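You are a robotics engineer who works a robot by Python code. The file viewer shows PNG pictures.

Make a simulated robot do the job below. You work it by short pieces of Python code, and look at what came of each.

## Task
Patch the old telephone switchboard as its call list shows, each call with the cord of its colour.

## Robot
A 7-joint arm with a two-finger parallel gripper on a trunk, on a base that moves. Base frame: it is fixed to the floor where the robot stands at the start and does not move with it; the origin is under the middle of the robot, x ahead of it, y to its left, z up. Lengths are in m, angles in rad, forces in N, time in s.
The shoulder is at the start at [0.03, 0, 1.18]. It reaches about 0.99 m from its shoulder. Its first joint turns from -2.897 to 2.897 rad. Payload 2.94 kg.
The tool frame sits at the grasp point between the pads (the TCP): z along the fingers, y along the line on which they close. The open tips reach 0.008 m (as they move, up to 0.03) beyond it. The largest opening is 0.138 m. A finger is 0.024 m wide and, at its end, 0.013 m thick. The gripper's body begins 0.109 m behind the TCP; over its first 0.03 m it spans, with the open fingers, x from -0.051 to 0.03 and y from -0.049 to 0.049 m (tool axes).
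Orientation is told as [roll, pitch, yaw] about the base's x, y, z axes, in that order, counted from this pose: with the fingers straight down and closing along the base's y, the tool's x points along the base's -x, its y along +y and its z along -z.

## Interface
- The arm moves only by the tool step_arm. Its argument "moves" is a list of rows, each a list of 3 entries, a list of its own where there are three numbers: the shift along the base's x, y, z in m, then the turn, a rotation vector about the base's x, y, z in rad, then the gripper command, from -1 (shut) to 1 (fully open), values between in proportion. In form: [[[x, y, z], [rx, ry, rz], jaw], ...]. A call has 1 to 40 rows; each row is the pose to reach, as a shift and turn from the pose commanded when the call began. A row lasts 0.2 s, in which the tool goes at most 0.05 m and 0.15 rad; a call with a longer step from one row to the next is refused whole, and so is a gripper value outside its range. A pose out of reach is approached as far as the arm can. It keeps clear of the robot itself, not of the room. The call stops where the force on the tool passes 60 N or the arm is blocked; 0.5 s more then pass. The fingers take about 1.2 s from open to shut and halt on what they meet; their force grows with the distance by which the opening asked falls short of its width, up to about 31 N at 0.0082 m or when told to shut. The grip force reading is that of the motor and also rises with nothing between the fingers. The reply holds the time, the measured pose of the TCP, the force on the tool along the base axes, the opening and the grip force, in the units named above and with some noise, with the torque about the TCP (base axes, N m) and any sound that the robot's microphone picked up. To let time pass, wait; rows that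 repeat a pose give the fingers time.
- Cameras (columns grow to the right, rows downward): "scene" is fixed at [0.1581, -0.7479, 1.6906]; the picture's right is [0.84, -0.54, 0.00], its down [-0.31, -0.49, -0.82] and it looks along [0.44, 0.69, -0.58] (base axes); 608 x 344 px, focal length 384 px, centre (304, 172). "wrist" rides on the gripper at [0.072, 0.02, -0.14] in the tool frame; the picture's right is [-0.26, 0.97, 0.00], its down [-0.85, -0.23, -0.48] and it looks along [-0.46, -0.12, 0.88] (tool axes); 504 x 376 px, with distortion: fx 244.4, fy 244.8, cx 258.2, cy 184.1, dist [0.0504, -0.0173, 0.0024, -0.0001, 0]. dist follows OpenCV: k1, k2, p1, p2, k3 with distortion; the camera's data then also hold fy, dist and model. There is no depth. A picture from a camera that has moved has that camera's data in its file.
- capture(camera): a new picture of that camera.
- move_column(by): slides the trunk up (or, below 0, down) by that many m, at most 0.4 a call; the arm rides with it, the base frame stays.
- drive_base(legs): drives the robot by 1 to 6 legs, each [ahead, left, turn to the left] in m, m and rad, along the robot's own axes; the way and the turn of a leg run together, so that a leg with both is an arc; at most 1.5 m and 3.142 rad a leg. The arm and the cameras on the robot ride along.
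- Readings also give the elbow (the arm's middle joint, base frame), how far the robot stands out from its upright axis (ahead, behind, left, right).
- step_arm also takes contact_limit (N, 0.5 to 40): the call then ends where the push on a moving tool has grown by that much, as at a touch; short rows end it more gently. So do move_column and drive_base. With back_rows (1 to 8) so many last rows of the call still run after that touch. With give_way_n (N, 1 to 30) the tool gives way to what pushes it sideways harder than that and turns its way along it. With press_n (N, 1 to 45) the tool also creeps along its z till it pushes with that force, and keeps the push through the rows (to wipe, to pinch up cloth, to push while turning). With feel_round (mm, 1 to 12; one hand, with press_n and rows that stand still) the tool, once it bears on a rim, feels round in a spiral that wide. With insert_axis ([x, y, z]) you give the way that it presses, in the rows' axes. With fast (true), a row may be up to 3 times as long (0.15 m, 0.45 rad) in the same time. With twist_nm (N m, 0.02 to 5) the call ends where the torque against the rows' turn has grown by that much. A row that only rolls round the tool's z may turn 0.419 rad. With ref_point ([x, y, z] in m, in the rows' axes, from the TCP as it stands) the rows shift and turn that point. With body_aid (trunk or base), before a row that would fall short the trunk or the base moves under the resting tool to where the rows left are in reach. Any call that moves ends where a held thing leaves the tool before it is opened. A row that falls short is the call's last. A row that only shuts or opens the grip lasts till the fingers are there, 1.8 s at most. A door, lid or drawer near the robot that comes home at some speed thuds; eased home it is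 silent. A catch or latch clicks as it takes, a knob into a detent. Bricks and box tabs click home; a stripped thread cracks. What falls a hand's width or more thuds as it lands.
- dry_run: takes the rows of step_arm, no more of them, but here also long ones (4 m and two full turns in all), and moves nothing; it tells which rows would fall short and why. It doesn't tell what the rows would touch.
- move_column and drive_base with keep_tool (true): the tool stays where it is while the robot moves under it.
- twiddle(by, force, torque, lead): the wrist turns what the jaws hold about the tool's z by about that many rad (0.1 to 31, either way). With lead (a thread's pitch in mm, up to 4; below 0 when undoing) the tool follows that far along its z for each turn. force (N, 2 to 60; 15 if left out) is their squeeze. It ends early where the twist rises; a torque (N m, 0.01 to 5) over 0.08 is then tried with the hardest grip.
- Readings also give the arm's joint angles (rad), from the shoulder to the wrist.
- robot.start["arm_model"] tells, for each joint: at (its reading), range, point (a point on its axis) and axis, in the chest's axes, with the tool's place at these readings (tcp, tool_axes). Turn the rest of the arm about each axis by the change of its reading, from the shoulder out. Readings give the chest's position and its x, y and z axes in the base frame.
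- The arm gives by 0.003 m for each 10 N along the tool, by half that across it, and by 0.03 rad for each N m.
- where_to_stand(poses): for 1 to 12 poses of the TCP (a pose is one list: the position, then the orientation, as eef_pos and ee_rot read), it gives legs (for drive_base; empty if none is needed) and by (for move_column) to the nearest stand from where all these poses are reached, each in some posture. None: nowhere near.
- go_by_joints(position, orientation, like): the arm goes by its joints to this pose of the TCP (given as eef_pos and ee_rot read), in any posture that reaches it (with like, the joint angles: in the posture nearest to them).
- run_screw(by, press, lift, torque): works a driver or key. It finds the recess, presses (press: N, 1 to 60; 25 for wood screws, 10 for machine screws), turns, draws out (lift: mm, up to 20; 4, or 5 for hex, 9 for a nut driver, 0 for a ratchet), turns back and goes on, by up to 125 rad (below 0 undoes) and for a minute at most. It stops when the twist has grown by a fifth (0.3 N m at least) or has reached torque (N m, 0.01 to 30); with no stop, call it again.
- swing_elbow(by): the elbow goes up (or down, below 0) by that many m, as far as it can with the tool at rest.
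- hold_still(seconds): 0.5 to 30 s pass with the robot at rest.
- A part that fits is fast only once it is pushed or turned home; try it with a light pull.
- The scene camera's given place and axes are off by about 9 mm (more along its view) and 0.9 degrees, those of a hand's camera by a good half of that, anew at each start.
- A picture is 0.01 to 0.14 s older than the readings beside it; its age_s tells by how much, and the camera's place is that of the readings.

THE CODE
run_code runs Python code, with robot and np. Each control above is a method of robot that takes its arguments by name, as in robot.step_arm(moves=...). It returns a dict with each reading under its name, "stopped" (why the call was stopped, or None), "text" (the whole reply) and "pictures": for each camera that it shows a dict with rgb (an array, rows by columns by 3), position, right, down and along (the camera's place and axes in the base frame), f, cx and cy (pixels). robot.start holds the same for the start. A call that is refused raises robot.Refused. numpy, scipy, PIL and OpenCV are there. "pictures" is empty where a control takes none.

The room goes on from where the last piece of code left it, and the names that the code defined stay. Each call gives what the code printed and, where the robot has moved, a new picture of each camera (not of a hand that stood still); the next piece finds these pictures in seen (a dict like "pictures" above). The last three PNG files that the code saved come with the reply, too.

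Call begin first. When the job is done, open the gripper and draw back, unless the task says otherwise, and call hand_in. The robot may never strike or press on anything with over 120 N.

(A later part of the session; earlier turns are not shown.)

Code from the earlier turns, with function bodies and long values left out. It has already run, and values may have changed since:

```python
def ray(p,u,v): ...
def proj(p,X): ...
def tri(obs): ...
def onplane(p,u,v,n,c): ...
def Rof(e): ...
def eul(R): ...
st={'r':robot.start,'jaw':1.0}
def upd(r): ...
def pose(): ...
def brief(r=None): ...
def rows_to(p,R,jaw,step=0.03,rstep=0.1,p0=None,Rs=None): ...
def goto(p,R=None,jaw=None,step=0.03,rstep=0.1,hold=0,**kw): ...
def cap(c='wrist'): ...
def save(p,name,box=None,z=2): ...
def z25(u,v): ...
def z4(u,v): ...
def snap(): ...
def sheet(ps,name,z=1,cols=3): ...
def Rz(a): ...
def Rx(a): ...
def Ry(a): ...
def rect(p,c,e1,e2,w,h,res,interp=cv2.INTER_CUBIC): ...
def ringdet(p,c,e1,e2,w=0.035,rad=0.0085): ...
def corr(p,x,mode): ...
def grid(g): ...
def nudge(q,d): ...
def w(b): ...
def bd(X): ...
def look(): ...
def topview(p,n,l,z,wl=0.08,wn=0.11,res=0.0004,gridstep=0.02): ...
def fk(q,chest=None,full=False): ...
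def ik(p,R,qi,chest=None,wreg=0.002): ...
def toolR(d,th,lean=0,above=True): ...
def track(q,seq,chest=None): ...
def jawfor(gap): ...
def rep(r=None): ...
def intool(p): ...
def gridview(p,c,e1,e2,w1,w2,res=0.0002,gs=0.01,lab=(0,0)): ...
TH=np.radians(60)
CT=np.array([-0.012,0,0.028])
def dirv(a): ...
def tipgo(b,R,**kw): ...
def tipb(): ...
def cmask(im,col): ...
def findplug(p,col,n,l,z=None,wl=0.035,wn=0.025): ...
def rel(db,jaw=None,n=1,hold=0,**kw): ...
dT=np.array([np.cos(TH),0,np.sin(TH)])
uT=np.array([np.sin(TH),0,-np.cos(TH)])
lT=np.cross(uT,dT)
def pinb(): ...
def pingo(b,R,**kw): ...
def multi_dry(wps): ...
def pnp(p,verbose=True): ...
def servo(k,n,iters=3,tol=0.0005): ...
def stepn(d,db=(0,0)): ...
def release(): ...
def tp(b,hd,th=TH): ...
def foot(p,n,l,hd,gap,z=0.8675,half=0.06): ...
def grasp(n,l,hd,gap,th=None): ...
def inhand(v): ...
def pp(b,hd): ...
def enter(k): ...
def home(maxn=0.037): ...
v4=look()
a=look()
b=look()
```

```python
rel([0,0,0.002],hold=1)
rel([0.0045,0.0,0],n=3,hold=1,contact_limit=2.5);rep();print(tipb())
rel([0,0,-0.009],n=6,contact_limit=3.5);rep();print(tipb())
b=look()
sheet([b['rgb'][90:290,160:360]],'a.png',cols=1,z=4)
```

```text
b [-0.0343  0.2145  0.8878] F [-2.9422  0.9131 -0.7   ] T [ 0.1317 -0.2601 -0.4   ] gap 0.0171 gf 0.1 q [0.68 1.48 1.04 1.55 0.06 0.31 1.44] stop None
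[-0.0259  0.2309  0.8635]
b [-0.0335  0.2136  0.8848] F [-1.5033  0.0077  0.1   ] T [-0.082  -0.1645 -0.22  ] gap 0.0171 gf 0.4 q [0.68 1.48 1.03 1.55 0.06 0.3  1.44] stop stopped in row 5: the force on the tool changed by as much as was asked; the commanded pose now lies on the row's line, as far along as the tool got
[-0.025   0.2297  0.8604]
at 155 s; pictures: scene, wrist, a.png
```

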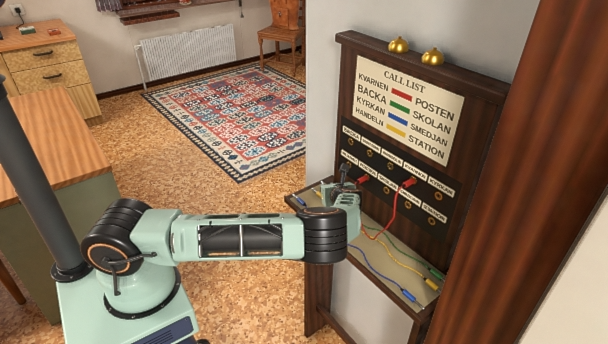

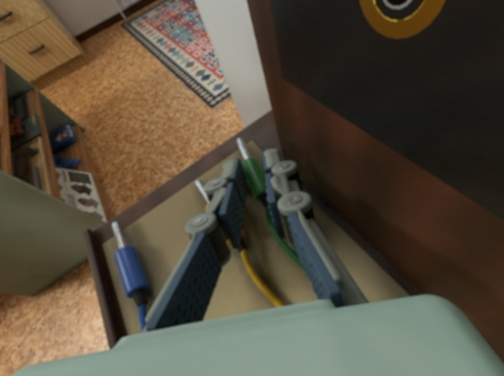

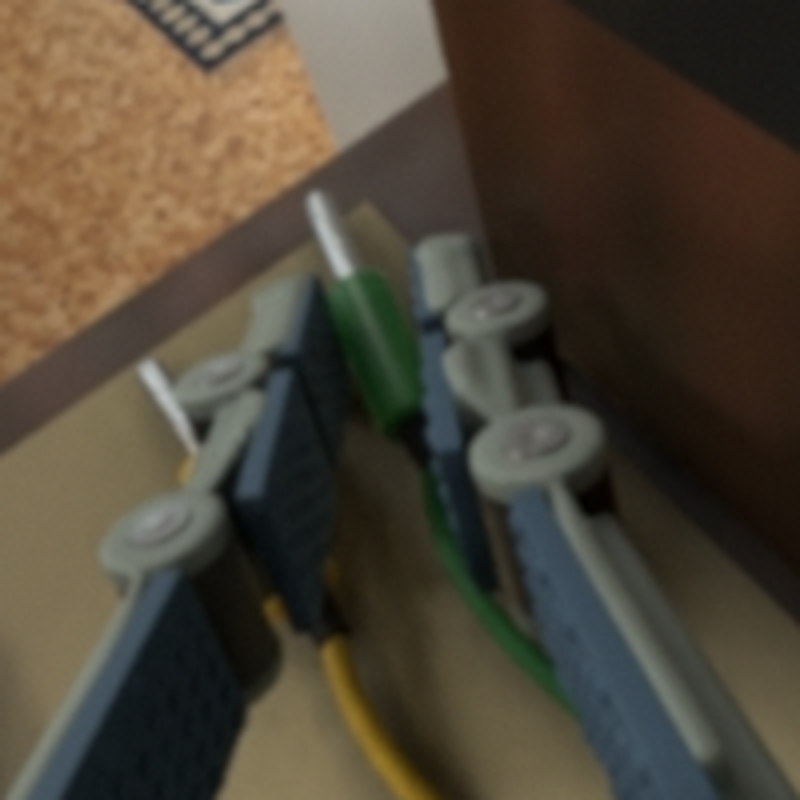

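```python
rel([-0.001,-0.002,0.0012],hold=1);print(tipb())
rel([0,0,0],jaw=-1,hold=2);rep();print(tipb());st['gz']=tipb()[2]
b=look()
rel([-0.004,0.002,0.016],n=4,hold=1,contact_limit=6);rep()
rel([-0.025,0.004,0.012],n=5,hold=2,contact_limit=6);rep()
c=look()
sheet([x['rgb'][90:290,160:360] for x in (b,c)],'a.png',cols=2,z=3.5);save(inhand(c),'b.png',z=1)
```

```text
[-0.0253  0.2283  0.863 ]
b [-0.0342  0.2122  0.8879] F [-2.445   0.5766  0.14  ] T [-0.0272 -0.2387 -0.35  ] gap 0.0139 gf 31.0 q [0.68 1.48 1.03 1.54 0.07 0.32 1.44] stop None
[-0.0259  0.2285  0.8635]
b [-0.0368  0.2132  0.9024] F [-0.8481 -0.6409 -1.5   ] T [ 0.099  -0.1575 -0.27  ] gap 0.0139 gf 30.6 q [0.69 1.44 1.04 1.58 0.08 0.32 1.46] stop None
b [-0.0634  0.2163  0.9149] F [ 0.0079  0.2501 -0.69  ] T [ 0.0192 -0.0114  0.02  ] gap 0.0139 gf 31.2 q [0.73 1.4  1.04 1.69 0.09 0.27 1.46] stop None
at 159 s; pictures: scene, wrist, a.png, b.png
```

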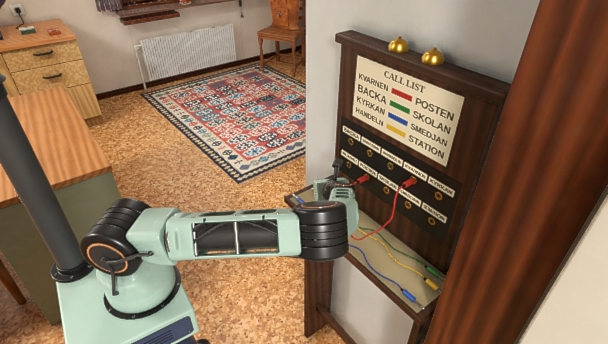

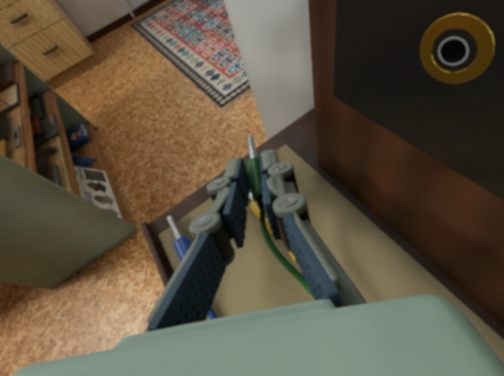

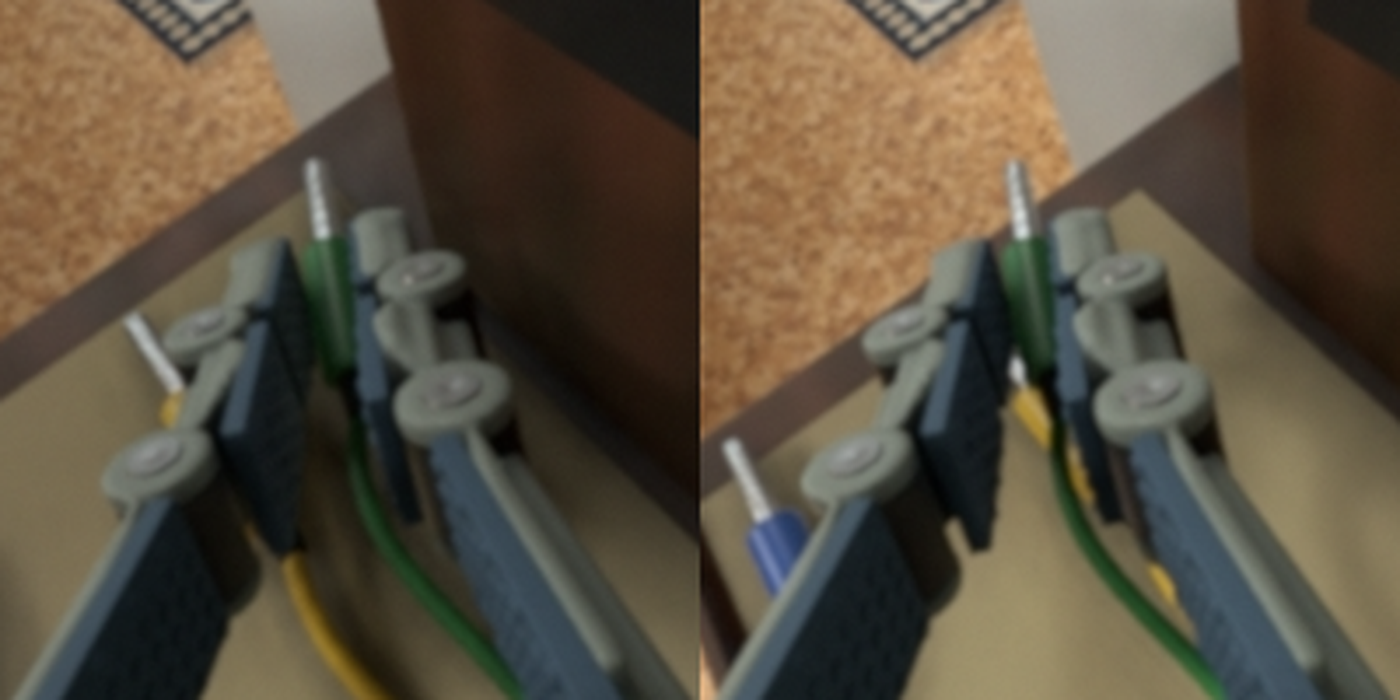

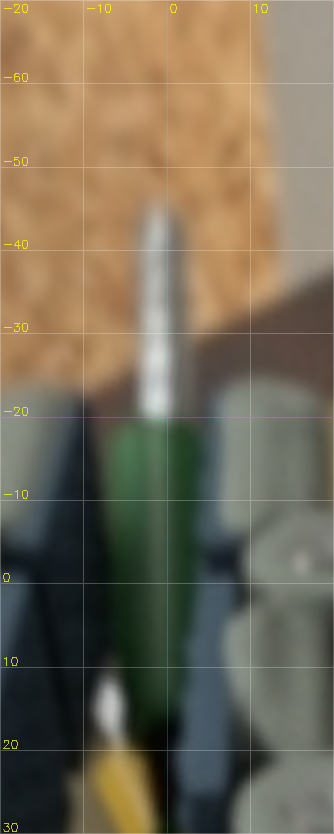

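```python
PIN=CT+uT*0.004+dT*0.0475+lT*0.0008
wp=[pp([-0.05,0.245,0.97],50),pp([-0.035,0.2,1.04],25),pp([-0.025,0.16,1.08],0)]
multi_dry(wp);ims=[]
for p,R in wp:
    r=goto(p,R,step=0.01,rstep=0.05,hold=2);rep();ims.append(cap('scene')['rgb'][130:320,280:470])
    if r['stopped'] or np.linalg.norm(r['mean force'])>3:break
sheet(ims,'a.png',cols=3,z=3)
v=look();save(inhand(v),'b.png',z=1)
```

```text
every row is in reach
b [-0.0901  0.1945  0.9898] F [-0.2772 -0.0904 -0.41  ] T [ 0.0142 -0.0812  0.    ] gap 0.0139 gf 30.6 q [ 0.89  1.21  1.15  2.02  0.22 -0.04  1.56] stop None
b [-0.0949  0.1724  1.06  ] F [ 0.0848 -0.0763 -0.22  ] T [-0.0285  0.0221 -0.04  ] gap 0.0139 gf 30.2 q [ 0.9   0.98  1.3   2.26  0.47 -0.58  1.8 ] stop None
b [-0.0909  0.1576  1.101 ] F [ 0.6197 -0.4455 -0.39  ] T [ 0.0577 -0.0342  0.03  ] gap 0.0139 gf 30.6 q [ 0.69  0.84  1.34  2.25  0.82 -1.04  1.98] stop None
at 166 s; pictures: scene, wrist, a.png, b.png
```

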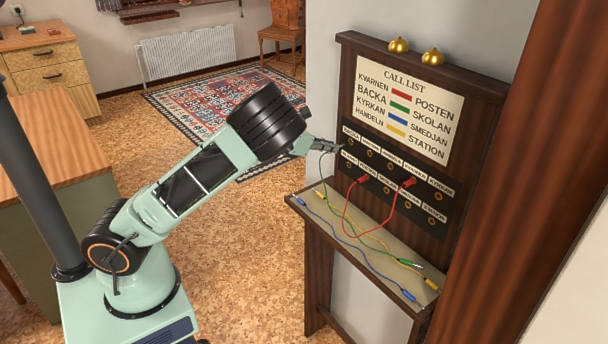

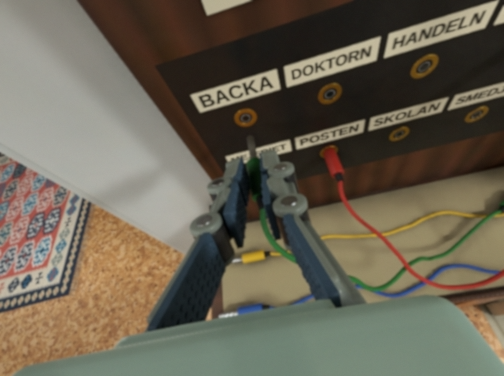

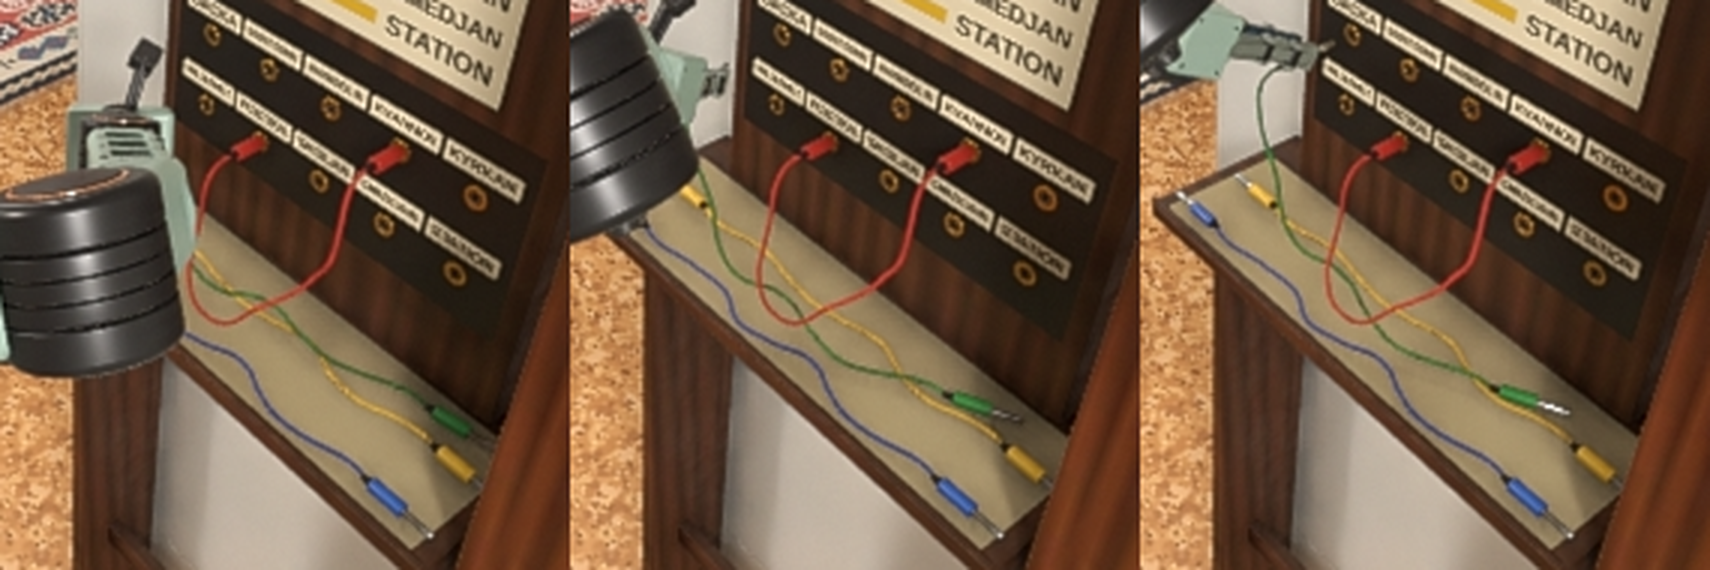

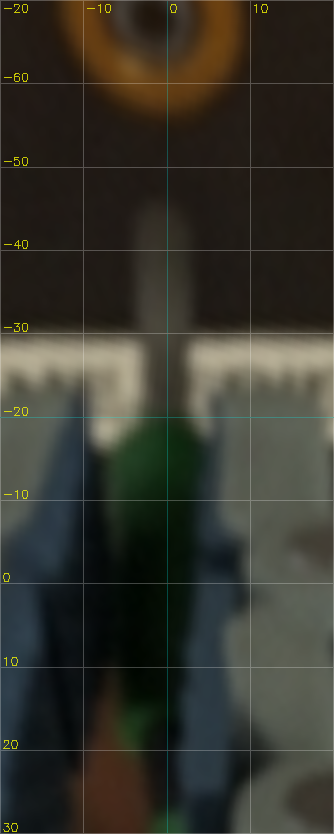

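```python
v=servo('T1',-0.010,iters=1)
if enter('T1'): home()
```

```text
pnp ['T1', 'T2', 'T3'] [0.0006 0.0001 0.0001] [ 0.     -0.0001  0.0012] rms 0.07
pin [-0.0245  0.1582  1.0808] err [ 0.0145  0.0014 -0.0008] dir [ 1.     -0.0046  0.0019]
pnp ['T1', 'T2', 'T3'] [ 0.0004 -0.0019  0.0001] [ 0.0002 -0.0001 -0.0001] rms 0.03
pin [-0.0102  0.16    1.08  ] err [ 0.0002 -0.0004  0.    ] dir [ 1.     -0.0022  0.0019]
pnp ['T1', 'T2', 'T3'] [ 0.0004 -0.0019  0.0001] [ 0.0003 -0.0001 -0.0001] rms 0.04
pin [-0.0102  0.16    1.08  ] err [ 0.0062 -0.0004  0.    ] dir [ 1.     -0.0022  0.0019]
pnp ['T1', 'T2', 'T3'] [ 0.0003 -0.0001  0.001 ] [-0.0004 -0.0003  0.0008] rms 0.05
pin [-0.0043  0.1597  1.0796] err [ 0.0003 -0.      0.0004] dir [ 1.     -0.003   0.0021]
b [-0.0557  0.1592  1.0993] F [-0.1857 -1.1898 -0.9   ] T [-0.0007 -0.01   -0.01  ] gap 0.0139 gf 30.4 q [ 0.64  0.87  1.29  2.14  0.83 -0.99  1.93] stop None
[0.0101 0.1597 1.079 ]
[0.0139 0.1588 1.08  ] [-1.9 -0.1 -0.1] [-0.01  0.02 -0.02] []
[0.0128 0.1601 1.0795] [-3.  -0.1 -0.3] [0.   0.06 0.  ] []
[0.0151 0.16   1.0789] [-2.8  0.  -1.2] [-0.04  0.09 -0.02] []
[0.0167 0.1599 1.0803] [-2.8 -0.4 -1.1] [-0.    0.09  0.02] []
[0.0191 0.1606 1.079 ] [-4.5  0.  -0.5] [0.01 0.07 0.  ] []
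[0.0199 0.1595 1.0792] [-6.8  0.3 -0.6] [-0.02  0.12 -0.02] []
[0.0207 0.1599 1.0787] [-9. -1. -0.] [-0.02  0.16 -0.05] []
[0.0221 0.1604 1.0796] [-10.5  -0.5  -0.4] [ 0.01  0.18 -0.01] []
[0.0262 0.1601 1.0794] [-7.9  0.7 -0.3] [-0.01  0.16  0.02] []
[0.0261 0.1611 1.0787] [-7.7 -0.2 -0.6] [ 0.01  0.16 -0.02] []
[0.0293 0.1609 1.0799] [-8.1  0.3 -1.1] [-0.01  0.16 -0.02] []
[0.0312 0.161  1.0798] [-8.5 -0.1 -0.8] [-0.02  0.17 -0.02] ['heard: snap']
[0.032  0.162  1.0796] [-9.4  0.5 -0.9] [0.02 0.18 0.  ] []
[0.0319 0.1621 1.0796] [-13.6   0.4  -0.6] [-0.    0.23 -0.02] []
[0.032  0.1621 1.0793] [-18.8  -1.2   0.3] [-0.01  0.36 -0.01] []
[0.0321 0.1622 1.0793] [-13.8  -0.4  -1.4] [ 0.01  0.3  -0.01] []
[0.0321 0.1621 1.0796] [-10.2   0.1  -0.7] [-0.02  0.29  0.02] []
[0.0321 0.1622 1.0797] [-6.5  0.2 -0.6] [0.02 0.17 0.03] []
[0.0322 0.1622 1.0798] [-3.1  0.6 -0.3] [0.02 0.12 0.  ] []
[0.0321 0.162  1.0798] [-2.5  0.9 -0.9] [-0.    0.07  0.02] []
[0.0321 0.1621 1.0799] [ 0.9  2.2 -0.6] [0.03 0.06 0.1 ] []
[0.0321 0.1621 1.0799] [ 3.7  2.8 -1.8] [0.06 0.01 0.13] []
snap True depth 0.032042152580344416 after pull 0.0321148066288052
at 186 s; pictures: scene, wrist, b.png
```

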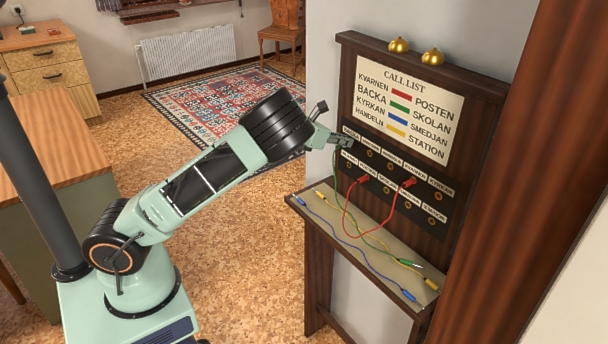

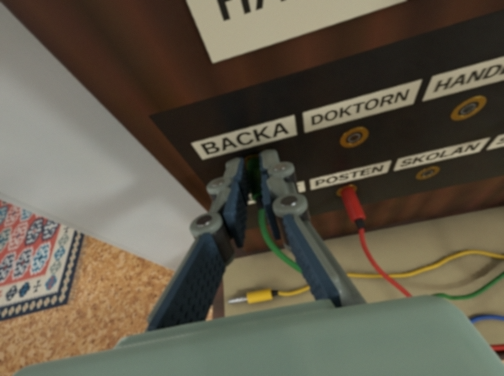

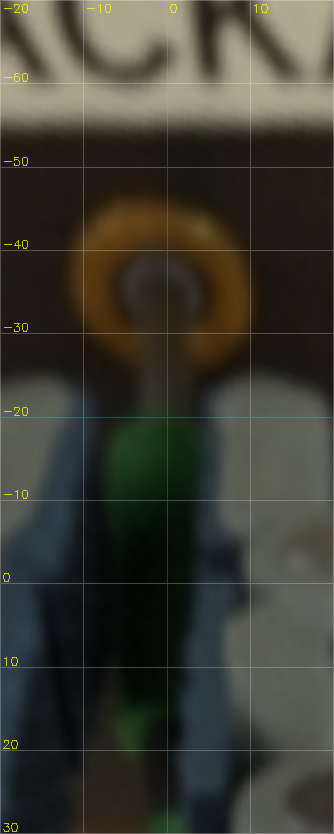

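```python
release();v0=look()
wp=[tp([-0.16,0.02,1.12],-15),tp([-0.13,-0.13,1.02],-50),tp([-0.10,-0.16,0.96],-55)]
multi_dry(wp)
for p,R in wp:
    r=goto(p,R,jaw=jawfor(0.07),step=0.02,hold=1);rep()
    if r['stopped'] or np.linalg.norm(r['force'])>4:break
v4=look();save(topview(v4,-0.07,-0.16,0.8675,wl=0.12,wn=0.09,res=0.00025),'b.png',z=1);save(v0,'a.png',z=2)
```

```text
b [-0.0353  0.159   1.0994] F [ 0.3898  0.2628 -0.25  ] T [ 0.0064 -0.0506 -0.02  ] gap 0.0334 gf 0.1 q [ 0.61  0.89  1.26  2.07  0.83 -0.96  1.89] stop None
b [-0.1097  0.1569  1.1596] F [-0.4563 -0.7693 -0.2   ] T [ 0.0306  0.0078 -0.04  ] gap 0.0334 gf 0.1 q [ 0.83  0.68  1.51  2.26  1.02 -0.95  1.91] stop None
every row is in reach
b [-0.1786  0.0274  1.1453] F [ 0.0854 -0.2066  0.4   ] T [ 0.0192 -0.0114  0.02  ] gap 0.0694 gf 0.1 q [ 1.24  0.64  1.7   2.5   1.03 -1.04  2.06] stop None
b [-0.1412 -0.1177  1.0426] F [-0.6343 -0.4557 -0.6   ] T [ 0.0007  0.01   -0.02  ] gap 0.0694 gf 0.1 q [ 0.81  0.88  1.12  2.21  1.01 -1.44  2.33] stop None
b [-0.1102 -0.1434  0.9861] F [-0.0287 -0.399  -0.1   ] T [0.0314 0.0178 0.01  ] gap 0.0694 gf 0.1 q [ 0.7   1.04  0.97  2.03  0.94 -1.47  2.36] stop None
at 196 s; pictures: scene, wrist, b.png, a.png
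```

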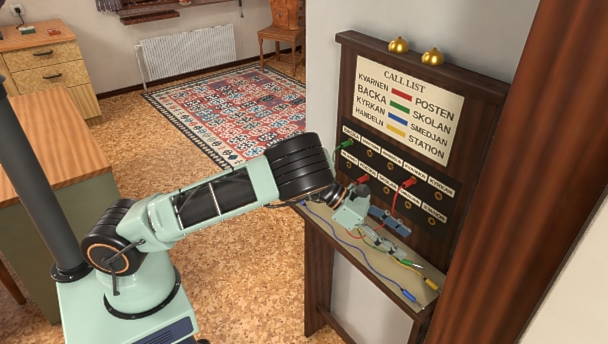

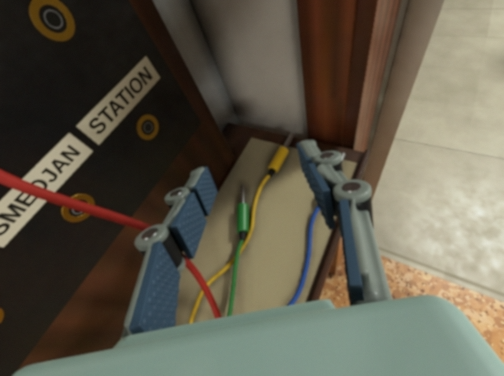

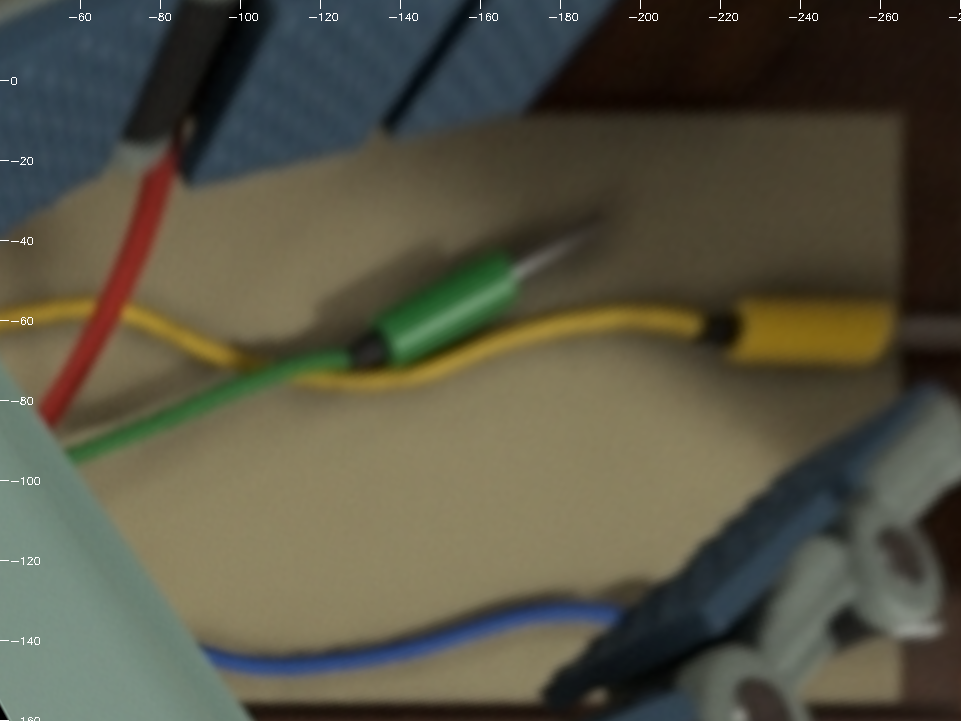

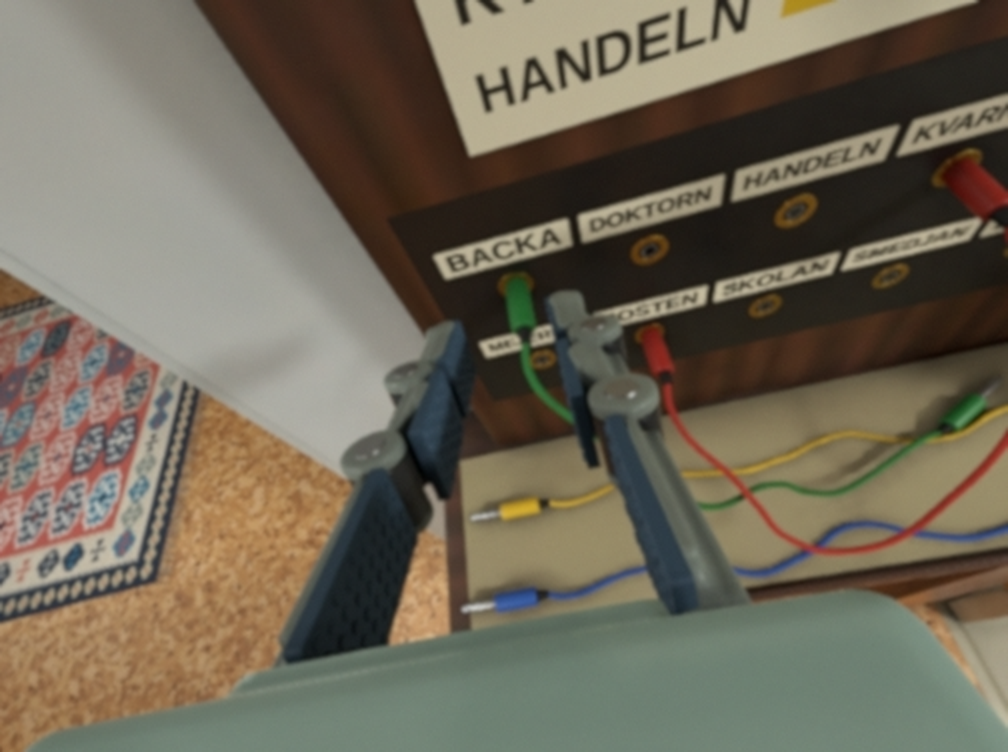

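```python
goto(*tp([-0.066,-0.235,0.90],-72),jaw=jawfor(0.027),hold=2,step=0.015,contact_limit=5);rep();print(tipb())
v4=look();save(foot(v4,-0.0625,-0.239,-72,0.025),'a.png',z=1.3);save(cap('scene'),'b.png',(270,130,470,320),5)
```

```text
b [-0.0724 -0.2174  0.924 ] F [ 0.3705 -0.0066  0.12  ] T [0.0014 0.0199 0.    ] gap 0.0268 gf 0.1 q [ 0.6   1.26  0.87  1.61  1.   -1.5   2.33] stop None
[-0.0667 -0.2347  0.8996]
at 201 s; pictures: scene, wrist, a.png, b.png
```

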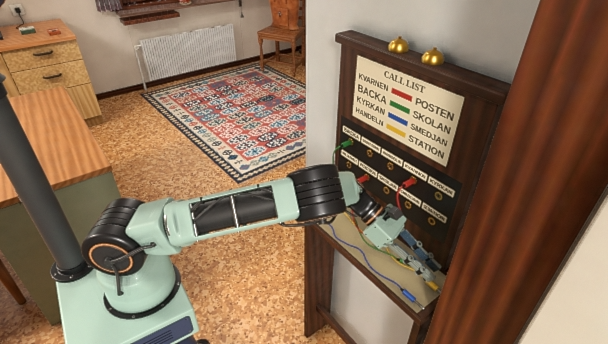

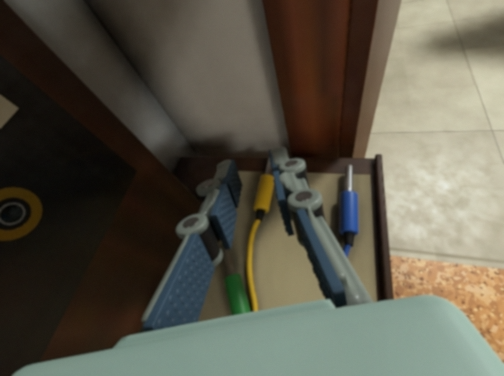

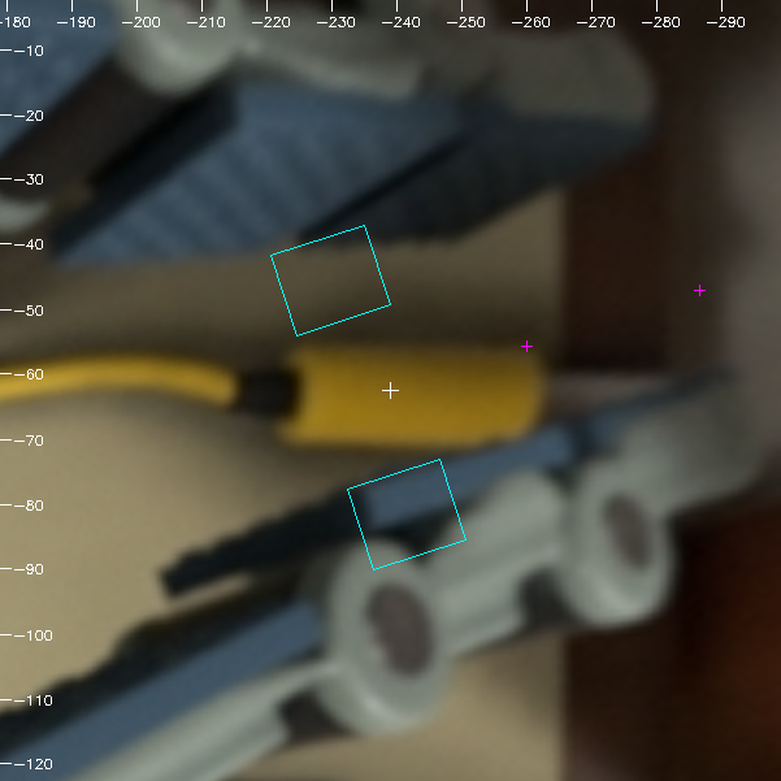

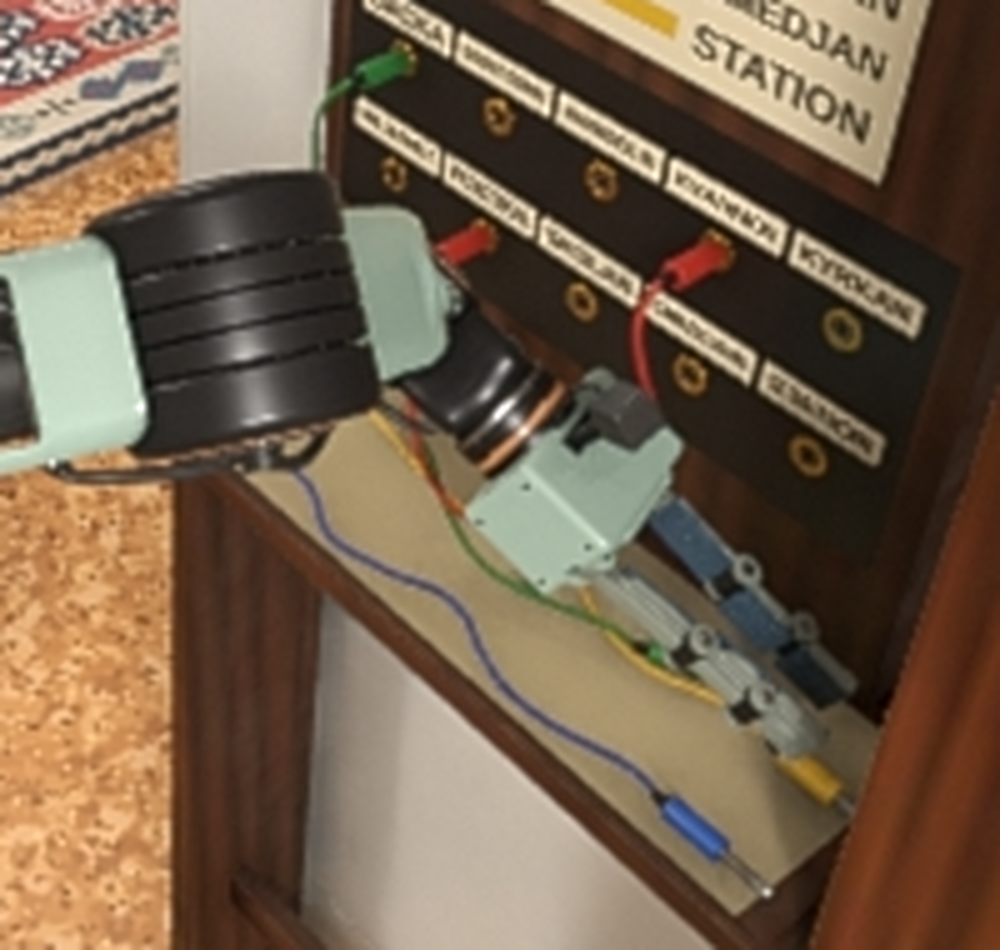

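```python
goto(*tp([-0.0635,-0.241,0.875],-72),jaw=jawfor(0.025),hold=1,step=0.008,contact_limit=4);rep();print(tipb())
goto(*tp([-0.0635,-0.241,0.857],-72),step=0.002,contact_limit=3);rep();print(tipb())
if tipb()[2]<0.864:
    rel([0,0,0.001],hold=1);rel([0,0,0],jaw=-1,hold=1);rep();z0=tipb()[2];print(z0)
    a=look()
    goto(*tp([-0.103,-0.236,z0+0.003],-76),step=0.006,hold=1,contact_limit=6);rep()
    goto(*tp([-0.103,-0.236,z0],-76),step=0.002,hold=1,contact_limit=3);rep()
    rel([0,0,0],jaw=jawfor(0.022),hold=3);b=look()
    rel([0,0,0.04],n=6,hold=1);rep()
    goto(*tp([-0.075,-0.16,0.92],-59),jaw=jawfor(0.04),step=0.012,hold=2,contact_limit=5);rep()
    v4=look();save(topview(v4,-0.07,-0.18,0.8675,wl=0.11,wn=0.08,res=0.00025),'b.png',z=1)
    sheet([x['rgb'][90:290,160:360] for x in (a,b)],'a.png',cols=2,z=3)
```

```text
b [-0.0686 -0.2233  0.8998] F [ 0.399  -0.0287  0.2   ] T [ 0.0292 -0.0121 -0.01  ] gap 0.0249 gf 0.0 q [ 0.58  1.31  0.84  1.56  0.97 -1.49  2.34] stop None
[-0.0631 -0.2407  0.8754]
STOPPED stopped in row 10: the force on the tool changed by as much as was asked; the commanded pose now lies on the row's line, as far along as the tool got
b [-0.0681 -0.2262  0.8855] F [-0.2992  0.0215  0.3   ] T [-0.0114 -0.0192  0.04  ] gap 0.0249 gf 0.0 q [ 0.57  1.34  0.82  1.54  0.96 -1.48  2.36] stop stopped in row 10: the force on the tool changed by as much as was asked; the commanded pose now lies on the row's line, as far along as the tool got
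[-0.0626 -0.2437  0.8612]
b [-0.0682 -0.2262  0.8857] F [-0.0371 -0.238   0.18  ] T [-0.0078  0.0306  0.02  ] gap 0.014 gf 30.5 q [ 0.58  1.34  0.82  1.55  0.96 -1.48  2.36] stop None
0.8613058831507174
b [-0.1081 -0.2175  0.889 ] F [-0.6337  0.9478  0.6   ] T [ 0.0199 -0.0014 -0.01  ] gap 0.014 gf 31.0 q [ 0.59  1.31  0.83  1.65  1.01 -1.56  2.44] stop None
b [-0.1078 -0.2169  0.8851] F [-0.2425 -0.5841  0.2   ] T [0.0014 0.0199 0.02  ] gap 0.014 gf 31.0 q [ 0.6   1.31  0.83  1.65  1.   -1.56  2.44] stop None
b [-0.108  -0.2165  0.9259] F [ 0.1852 -0.2138  0.    ] T [-0.0399  0.0029 -0.03  ] gap 0.0218 gf 0.1 q [ 0.62  1.23  0.87  1.69  1.05 -1.56  2.41] stop None
b [-0.0843 -0.144   0.9437] F [-0.151  -0.0092  0.25  ] T [ 0.01   -0.0007  0.    ] gap 0.0396 gf 0.1 q [ 0.59  1.16  0.9   1.86  0.94 -1.5   2.38] stop None
at 216 s; pictures: scene, wrist, b.png, a.png
```

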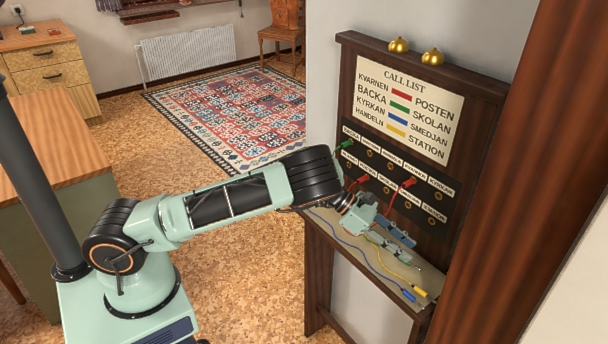

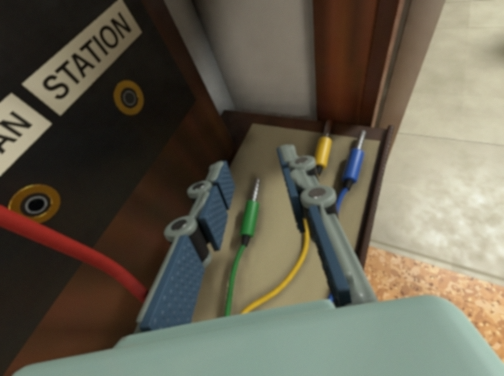

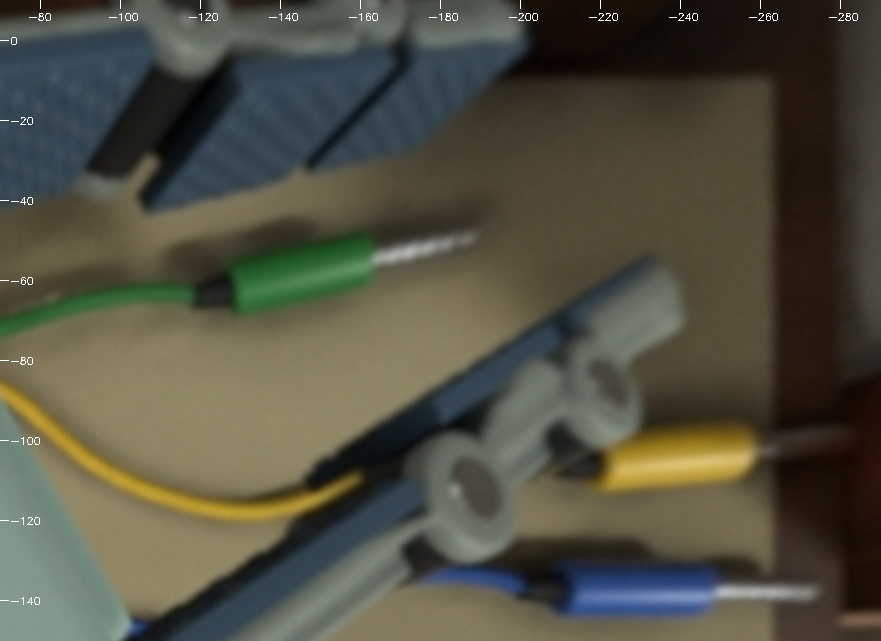

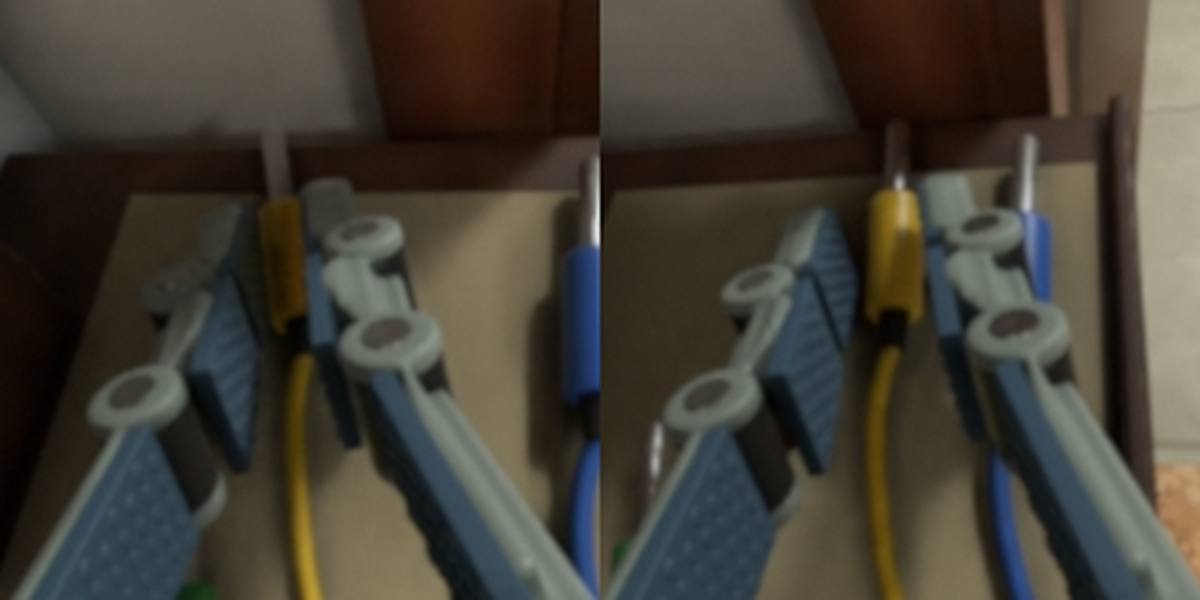

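```python
def grasp(n,l,hd,gap,th=None):
    th=th or TH
    goto(*tp([n,l,0.88],hd,th),jaw=jawfor(gap),hold=2,step=0.01,contact_limit=4);rep();print(tipb())
    if st['r']['stopped']: return False
    goto(*tp([n,l,0.857],hd,th),step=0.002,contact_limit=3);rep();t=tipb();print(t)
    a=look()
    if t[2]>0.8625: print('touched high');save(a,'a.png',(150,80,370,300),4);return False
    rel([0,0,0.0006],hold=1)
    rel([0,0,0],jaw=-1,hold=2);rep();print(tipb());st['gz']=tipb()[2]
    b=look()
    rel([0,0,0.015],n=4,hold=2,contact_limit=8);rep()
    c=look()
    sheet([x['rgb'][90:290,160:360] for x in (a,b,c)],'a.png',cols=3,z=2.7)
    save(inhand(c),'b.png',z=1)
    return True
goto(*tp([-0.0587,-0.1426,0.90],-66),jaw=jawfor(0.026),hold=2,step=0.012,contact_limit=4);rep()
v4=look();save(foot(v4,-0.0587,-0.1426,-66,0.025),'c.png',z=1)
```

```text
b [-0.0662 -0.1272  0.925 ] F [-0.3057 -0.0683  0.12  ] T [ 0.0093 -0.0107 -0.01  ] gap 0.0256 gf 0.1 q [ 0.48  1.25  0.89  1.68  1.01 -1.57  2.38] stop None
at 218 s; pictures: scene, wrist, c.png
```

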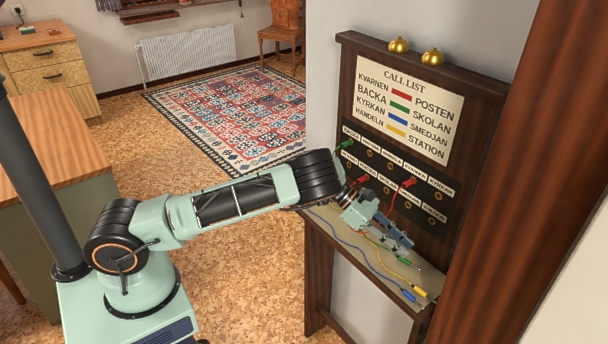

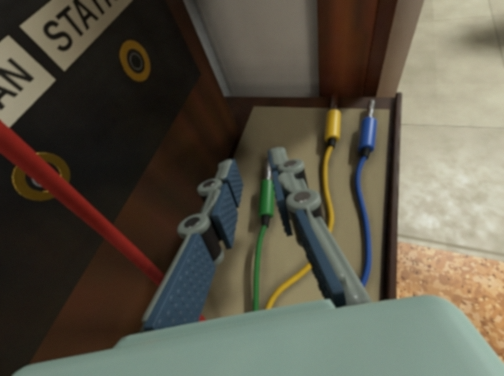

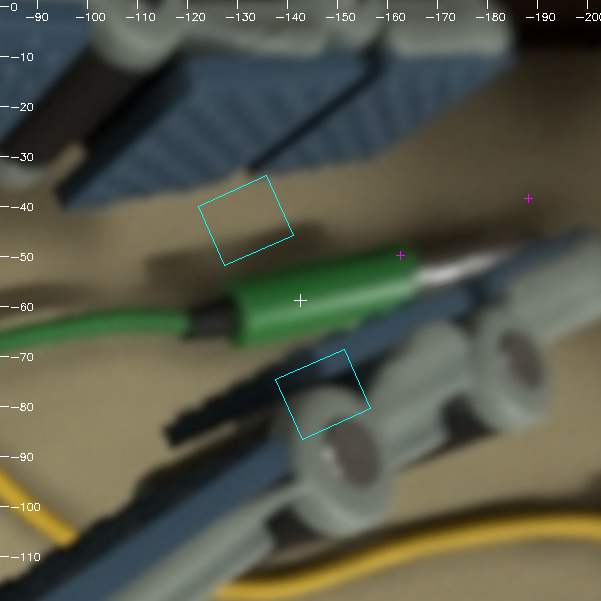

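```python
grasp(-0.0582,-0.1435,-66,0.025)
```

```text
b [-0.0652 -0.1275  0.9029] F [-0.1088  0.4389  0.14  ] T [ 0.0085 -0.0207 -0.02  ] gap 0.0256 gf 0.0 q [ 0.47  1.31  0.88  1.65  0.98 -1.57  2.4 ] stop None
[-0.0577 -0.1441  0.8785]
STOPPED stopped in row 11: the force on the tool changed by as much as was asked; the commanded pose now lies on the row's line, as far along as the tool got
b [-0.0658 -0.1258  0.8839] F [-0.335  -0.4772  0.8   ] T [ 0.0256 -0.062   0.02  ] gap 0.0256 gf 0.0 q [ 0.45  1.34  0.86  1.62  0.96 -1.56  2.41] stop stopped in row 11: the force on the tool changed by as much as was asked; the commanded pose now lies on the row's line, as far along as the tool got
[-0.0583 -0.1425  0.8595]
b [-0.0656 -0.1256  0.884 ] F [ 0.1303 -0.1397  0.33  ] T [-0.0007 -0.01   -0.03  ] gap 0.0142 gf 31.2 q [ 0.46  1.34  0.86  1.62  0.96 -1.56  2.41] stop None
[-0.0584 -0.1422  0.8595]
b [-0.0665 -0.1275  0.9   ] F [-0.0351 -0.4887 -0.13  ] T [0. 0. 0.] gap 0.0142 gf 31.1 q [ 0.46  1.31  0.87  1.64  0.98 -1.57  2.4 ] stop None
at 226 s; pictures: scene, wrist, a.png, b.png
```

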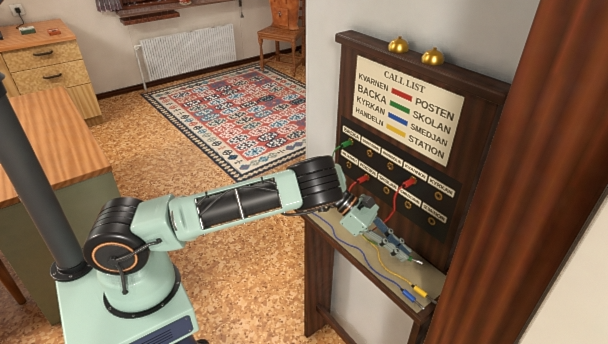

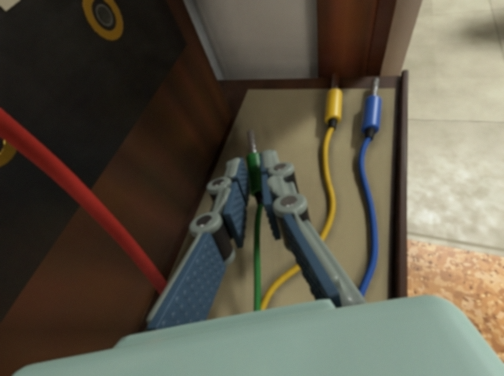

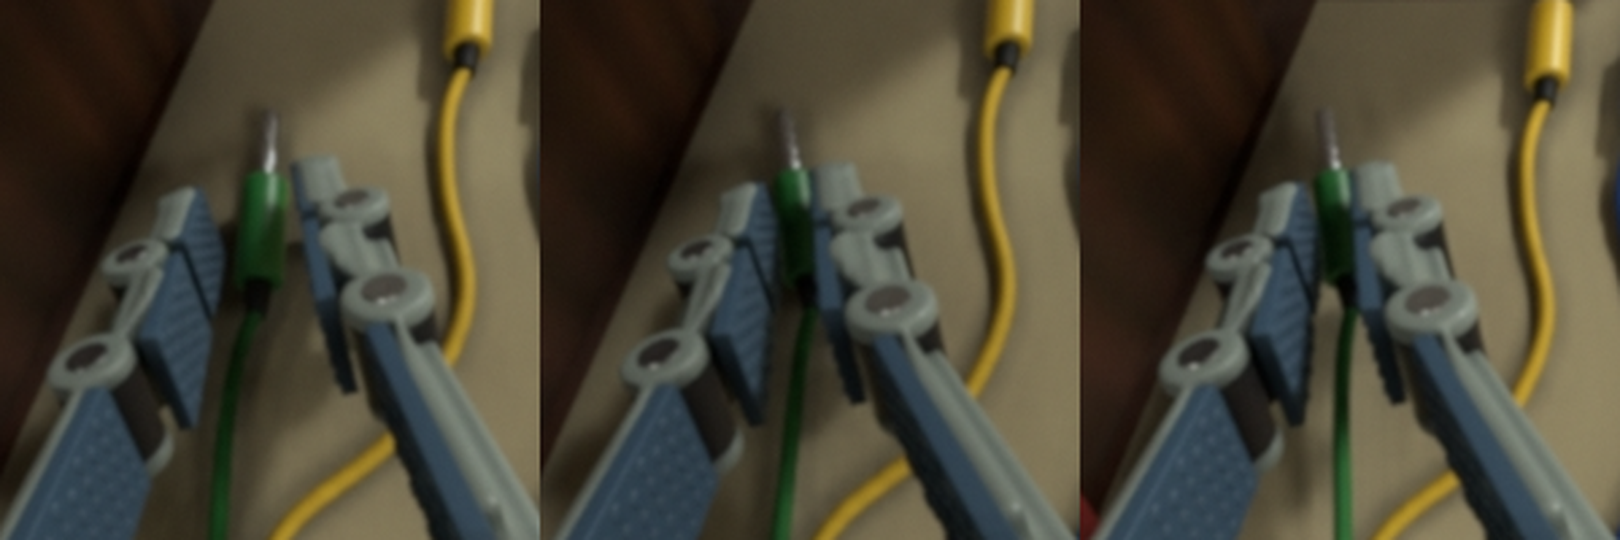

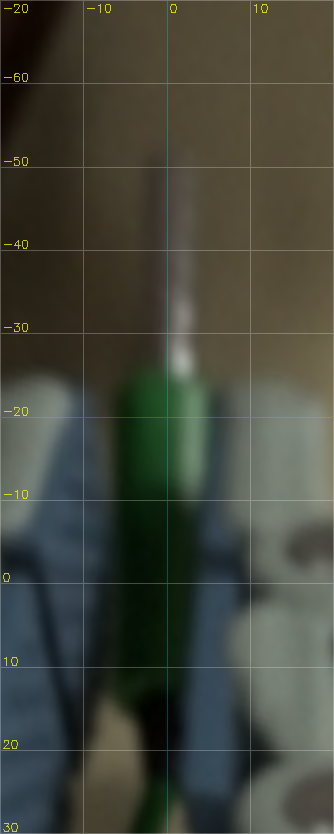

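```python
PIN=CT+uT*0.007+dT*0.050+lT*0.0005
wp=[tp([-0.12,-0.125,0.895],-64),tp([-0.20,-0.07,0.90],-60),tp([-0.19,-0.04,0.99],-40),pp([-0.085,-0.015,1.02],-15),pp([-0.03,0,0.997],0)]
multi_dry(wp)
def carry(wp,fmax=2.5):
    ims=[]
    for p,R in wp:
        r=goto(p,R,step=0.012,rstep=0.06,hold=2);rep();ims.append(cap('scene')['rgb'][120:320,260:460])
        if r['stopped'] or np.linalg.norm(r.get('mean force',r['force']))>fmax:print('halt');break
    sheet(ims,'a.png',cols=min(3,len(ims)),z=2.8)
carry(wp[:3])
```

```text
every row is in reach
b [-0.127  -0.1067  0.9205] F [-0.8629 -0.1486 -0.22  ] T [-0.0278  0.0321  0.03  ] gap 0.0142 gf 30.7 q [ 0.52  1.22  0.9   1.92  1.   -1.64  2.52] stop None
b [-0.209  -0.0549  0.9249] F [-0.2715 -0.1509  0.6   ] T [-0.037   0.0428 -0.03  ] gap 0.0142 gf 30.7 q [ 0.49  1.21  0.92  2.21  1.02 -1.8   2.73] stop None
b [-0.2042 -0.0276  1.0129] F [-0.1966  0.0542  0.17  ] T [ 0.0199 -0.0014 -0.01  ] gap 0.0142 gf 31.1 q [ 0.68  0.93  1.12  2.47  0.94 -1.61  2.52] stop None
at 232 s; pictures: scene, wrist, a.png
```

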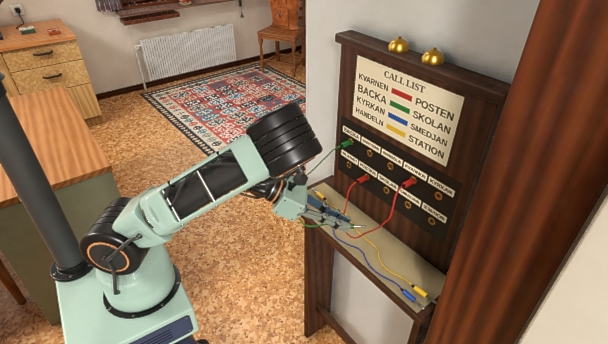

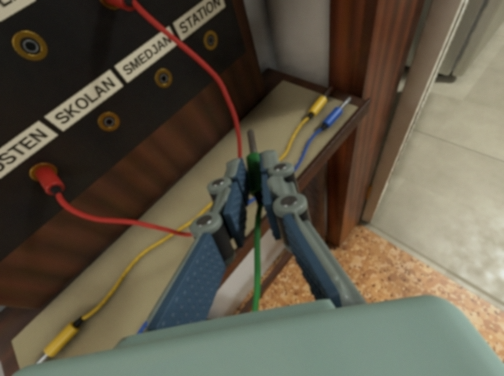

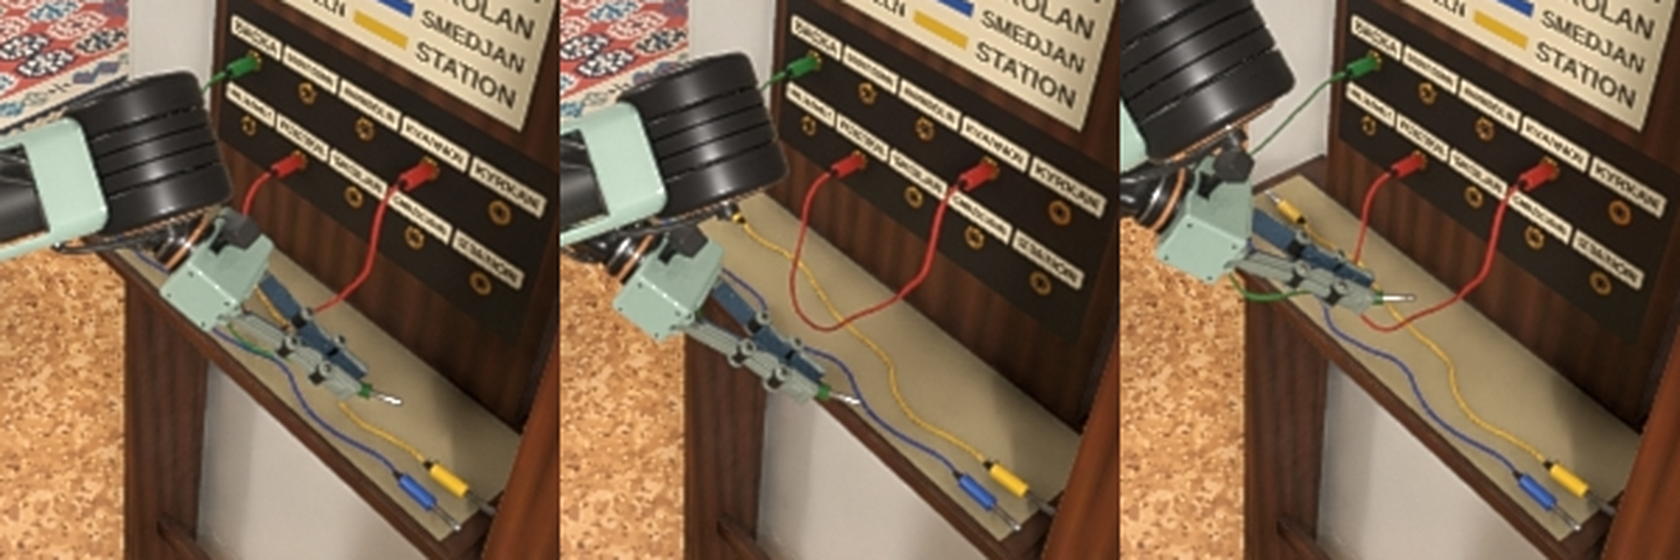

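```python
carry(wp[3:])
v=servo('B3',-0.010,iters=1);save(inhand(v),'b.png',z=1)
```

```text
b [-0.1509  0.001   1.037 ] F [-0.3219  0.4041 -0.43  ] T [-0.0143 -0.0591  0.01  ] gap 0.0142 gf 30.6 q [ 0.92  0.83  1.16  2.49  0.58 -1.14  2.28] stop None
b [-0.0982 -0.001   1.015 ] F [ 0.5073  0.0839 -0.51  ] T [ 0.0021  0.0299 -0.03  ] gap 0.0142 gf 30.4 q [ 1.    0.93  1.08  2.33  0.29 -0.81  2.15] stop None
pnp ['T2', 'B1', 'B3', 'B4', 'B5'] [0.0004 0.0002 0.0005] [-0.0002  0.0001 -0.0008] rms 0.07
pin [-0.0296 -0.0003  0.998 ] err [ 0.0196  0.0003 -0.0029] dir [ 1.      0.0008 -0.0013]
pnp ['T2', 'B1', 'B3', 'B4', 'B5'] [-0.0002  0.0008 -0.    ] [-0.0004  0.0005  0.0015] rms 0.06
pin [-0.0102  0.0006  0.9951] err [ 0.0002 -0.0006  0.0001] dir [ 1.     -0.0007 -0.0017]
at 237 s; pictures: scene, wrist, a.png, b.png
```

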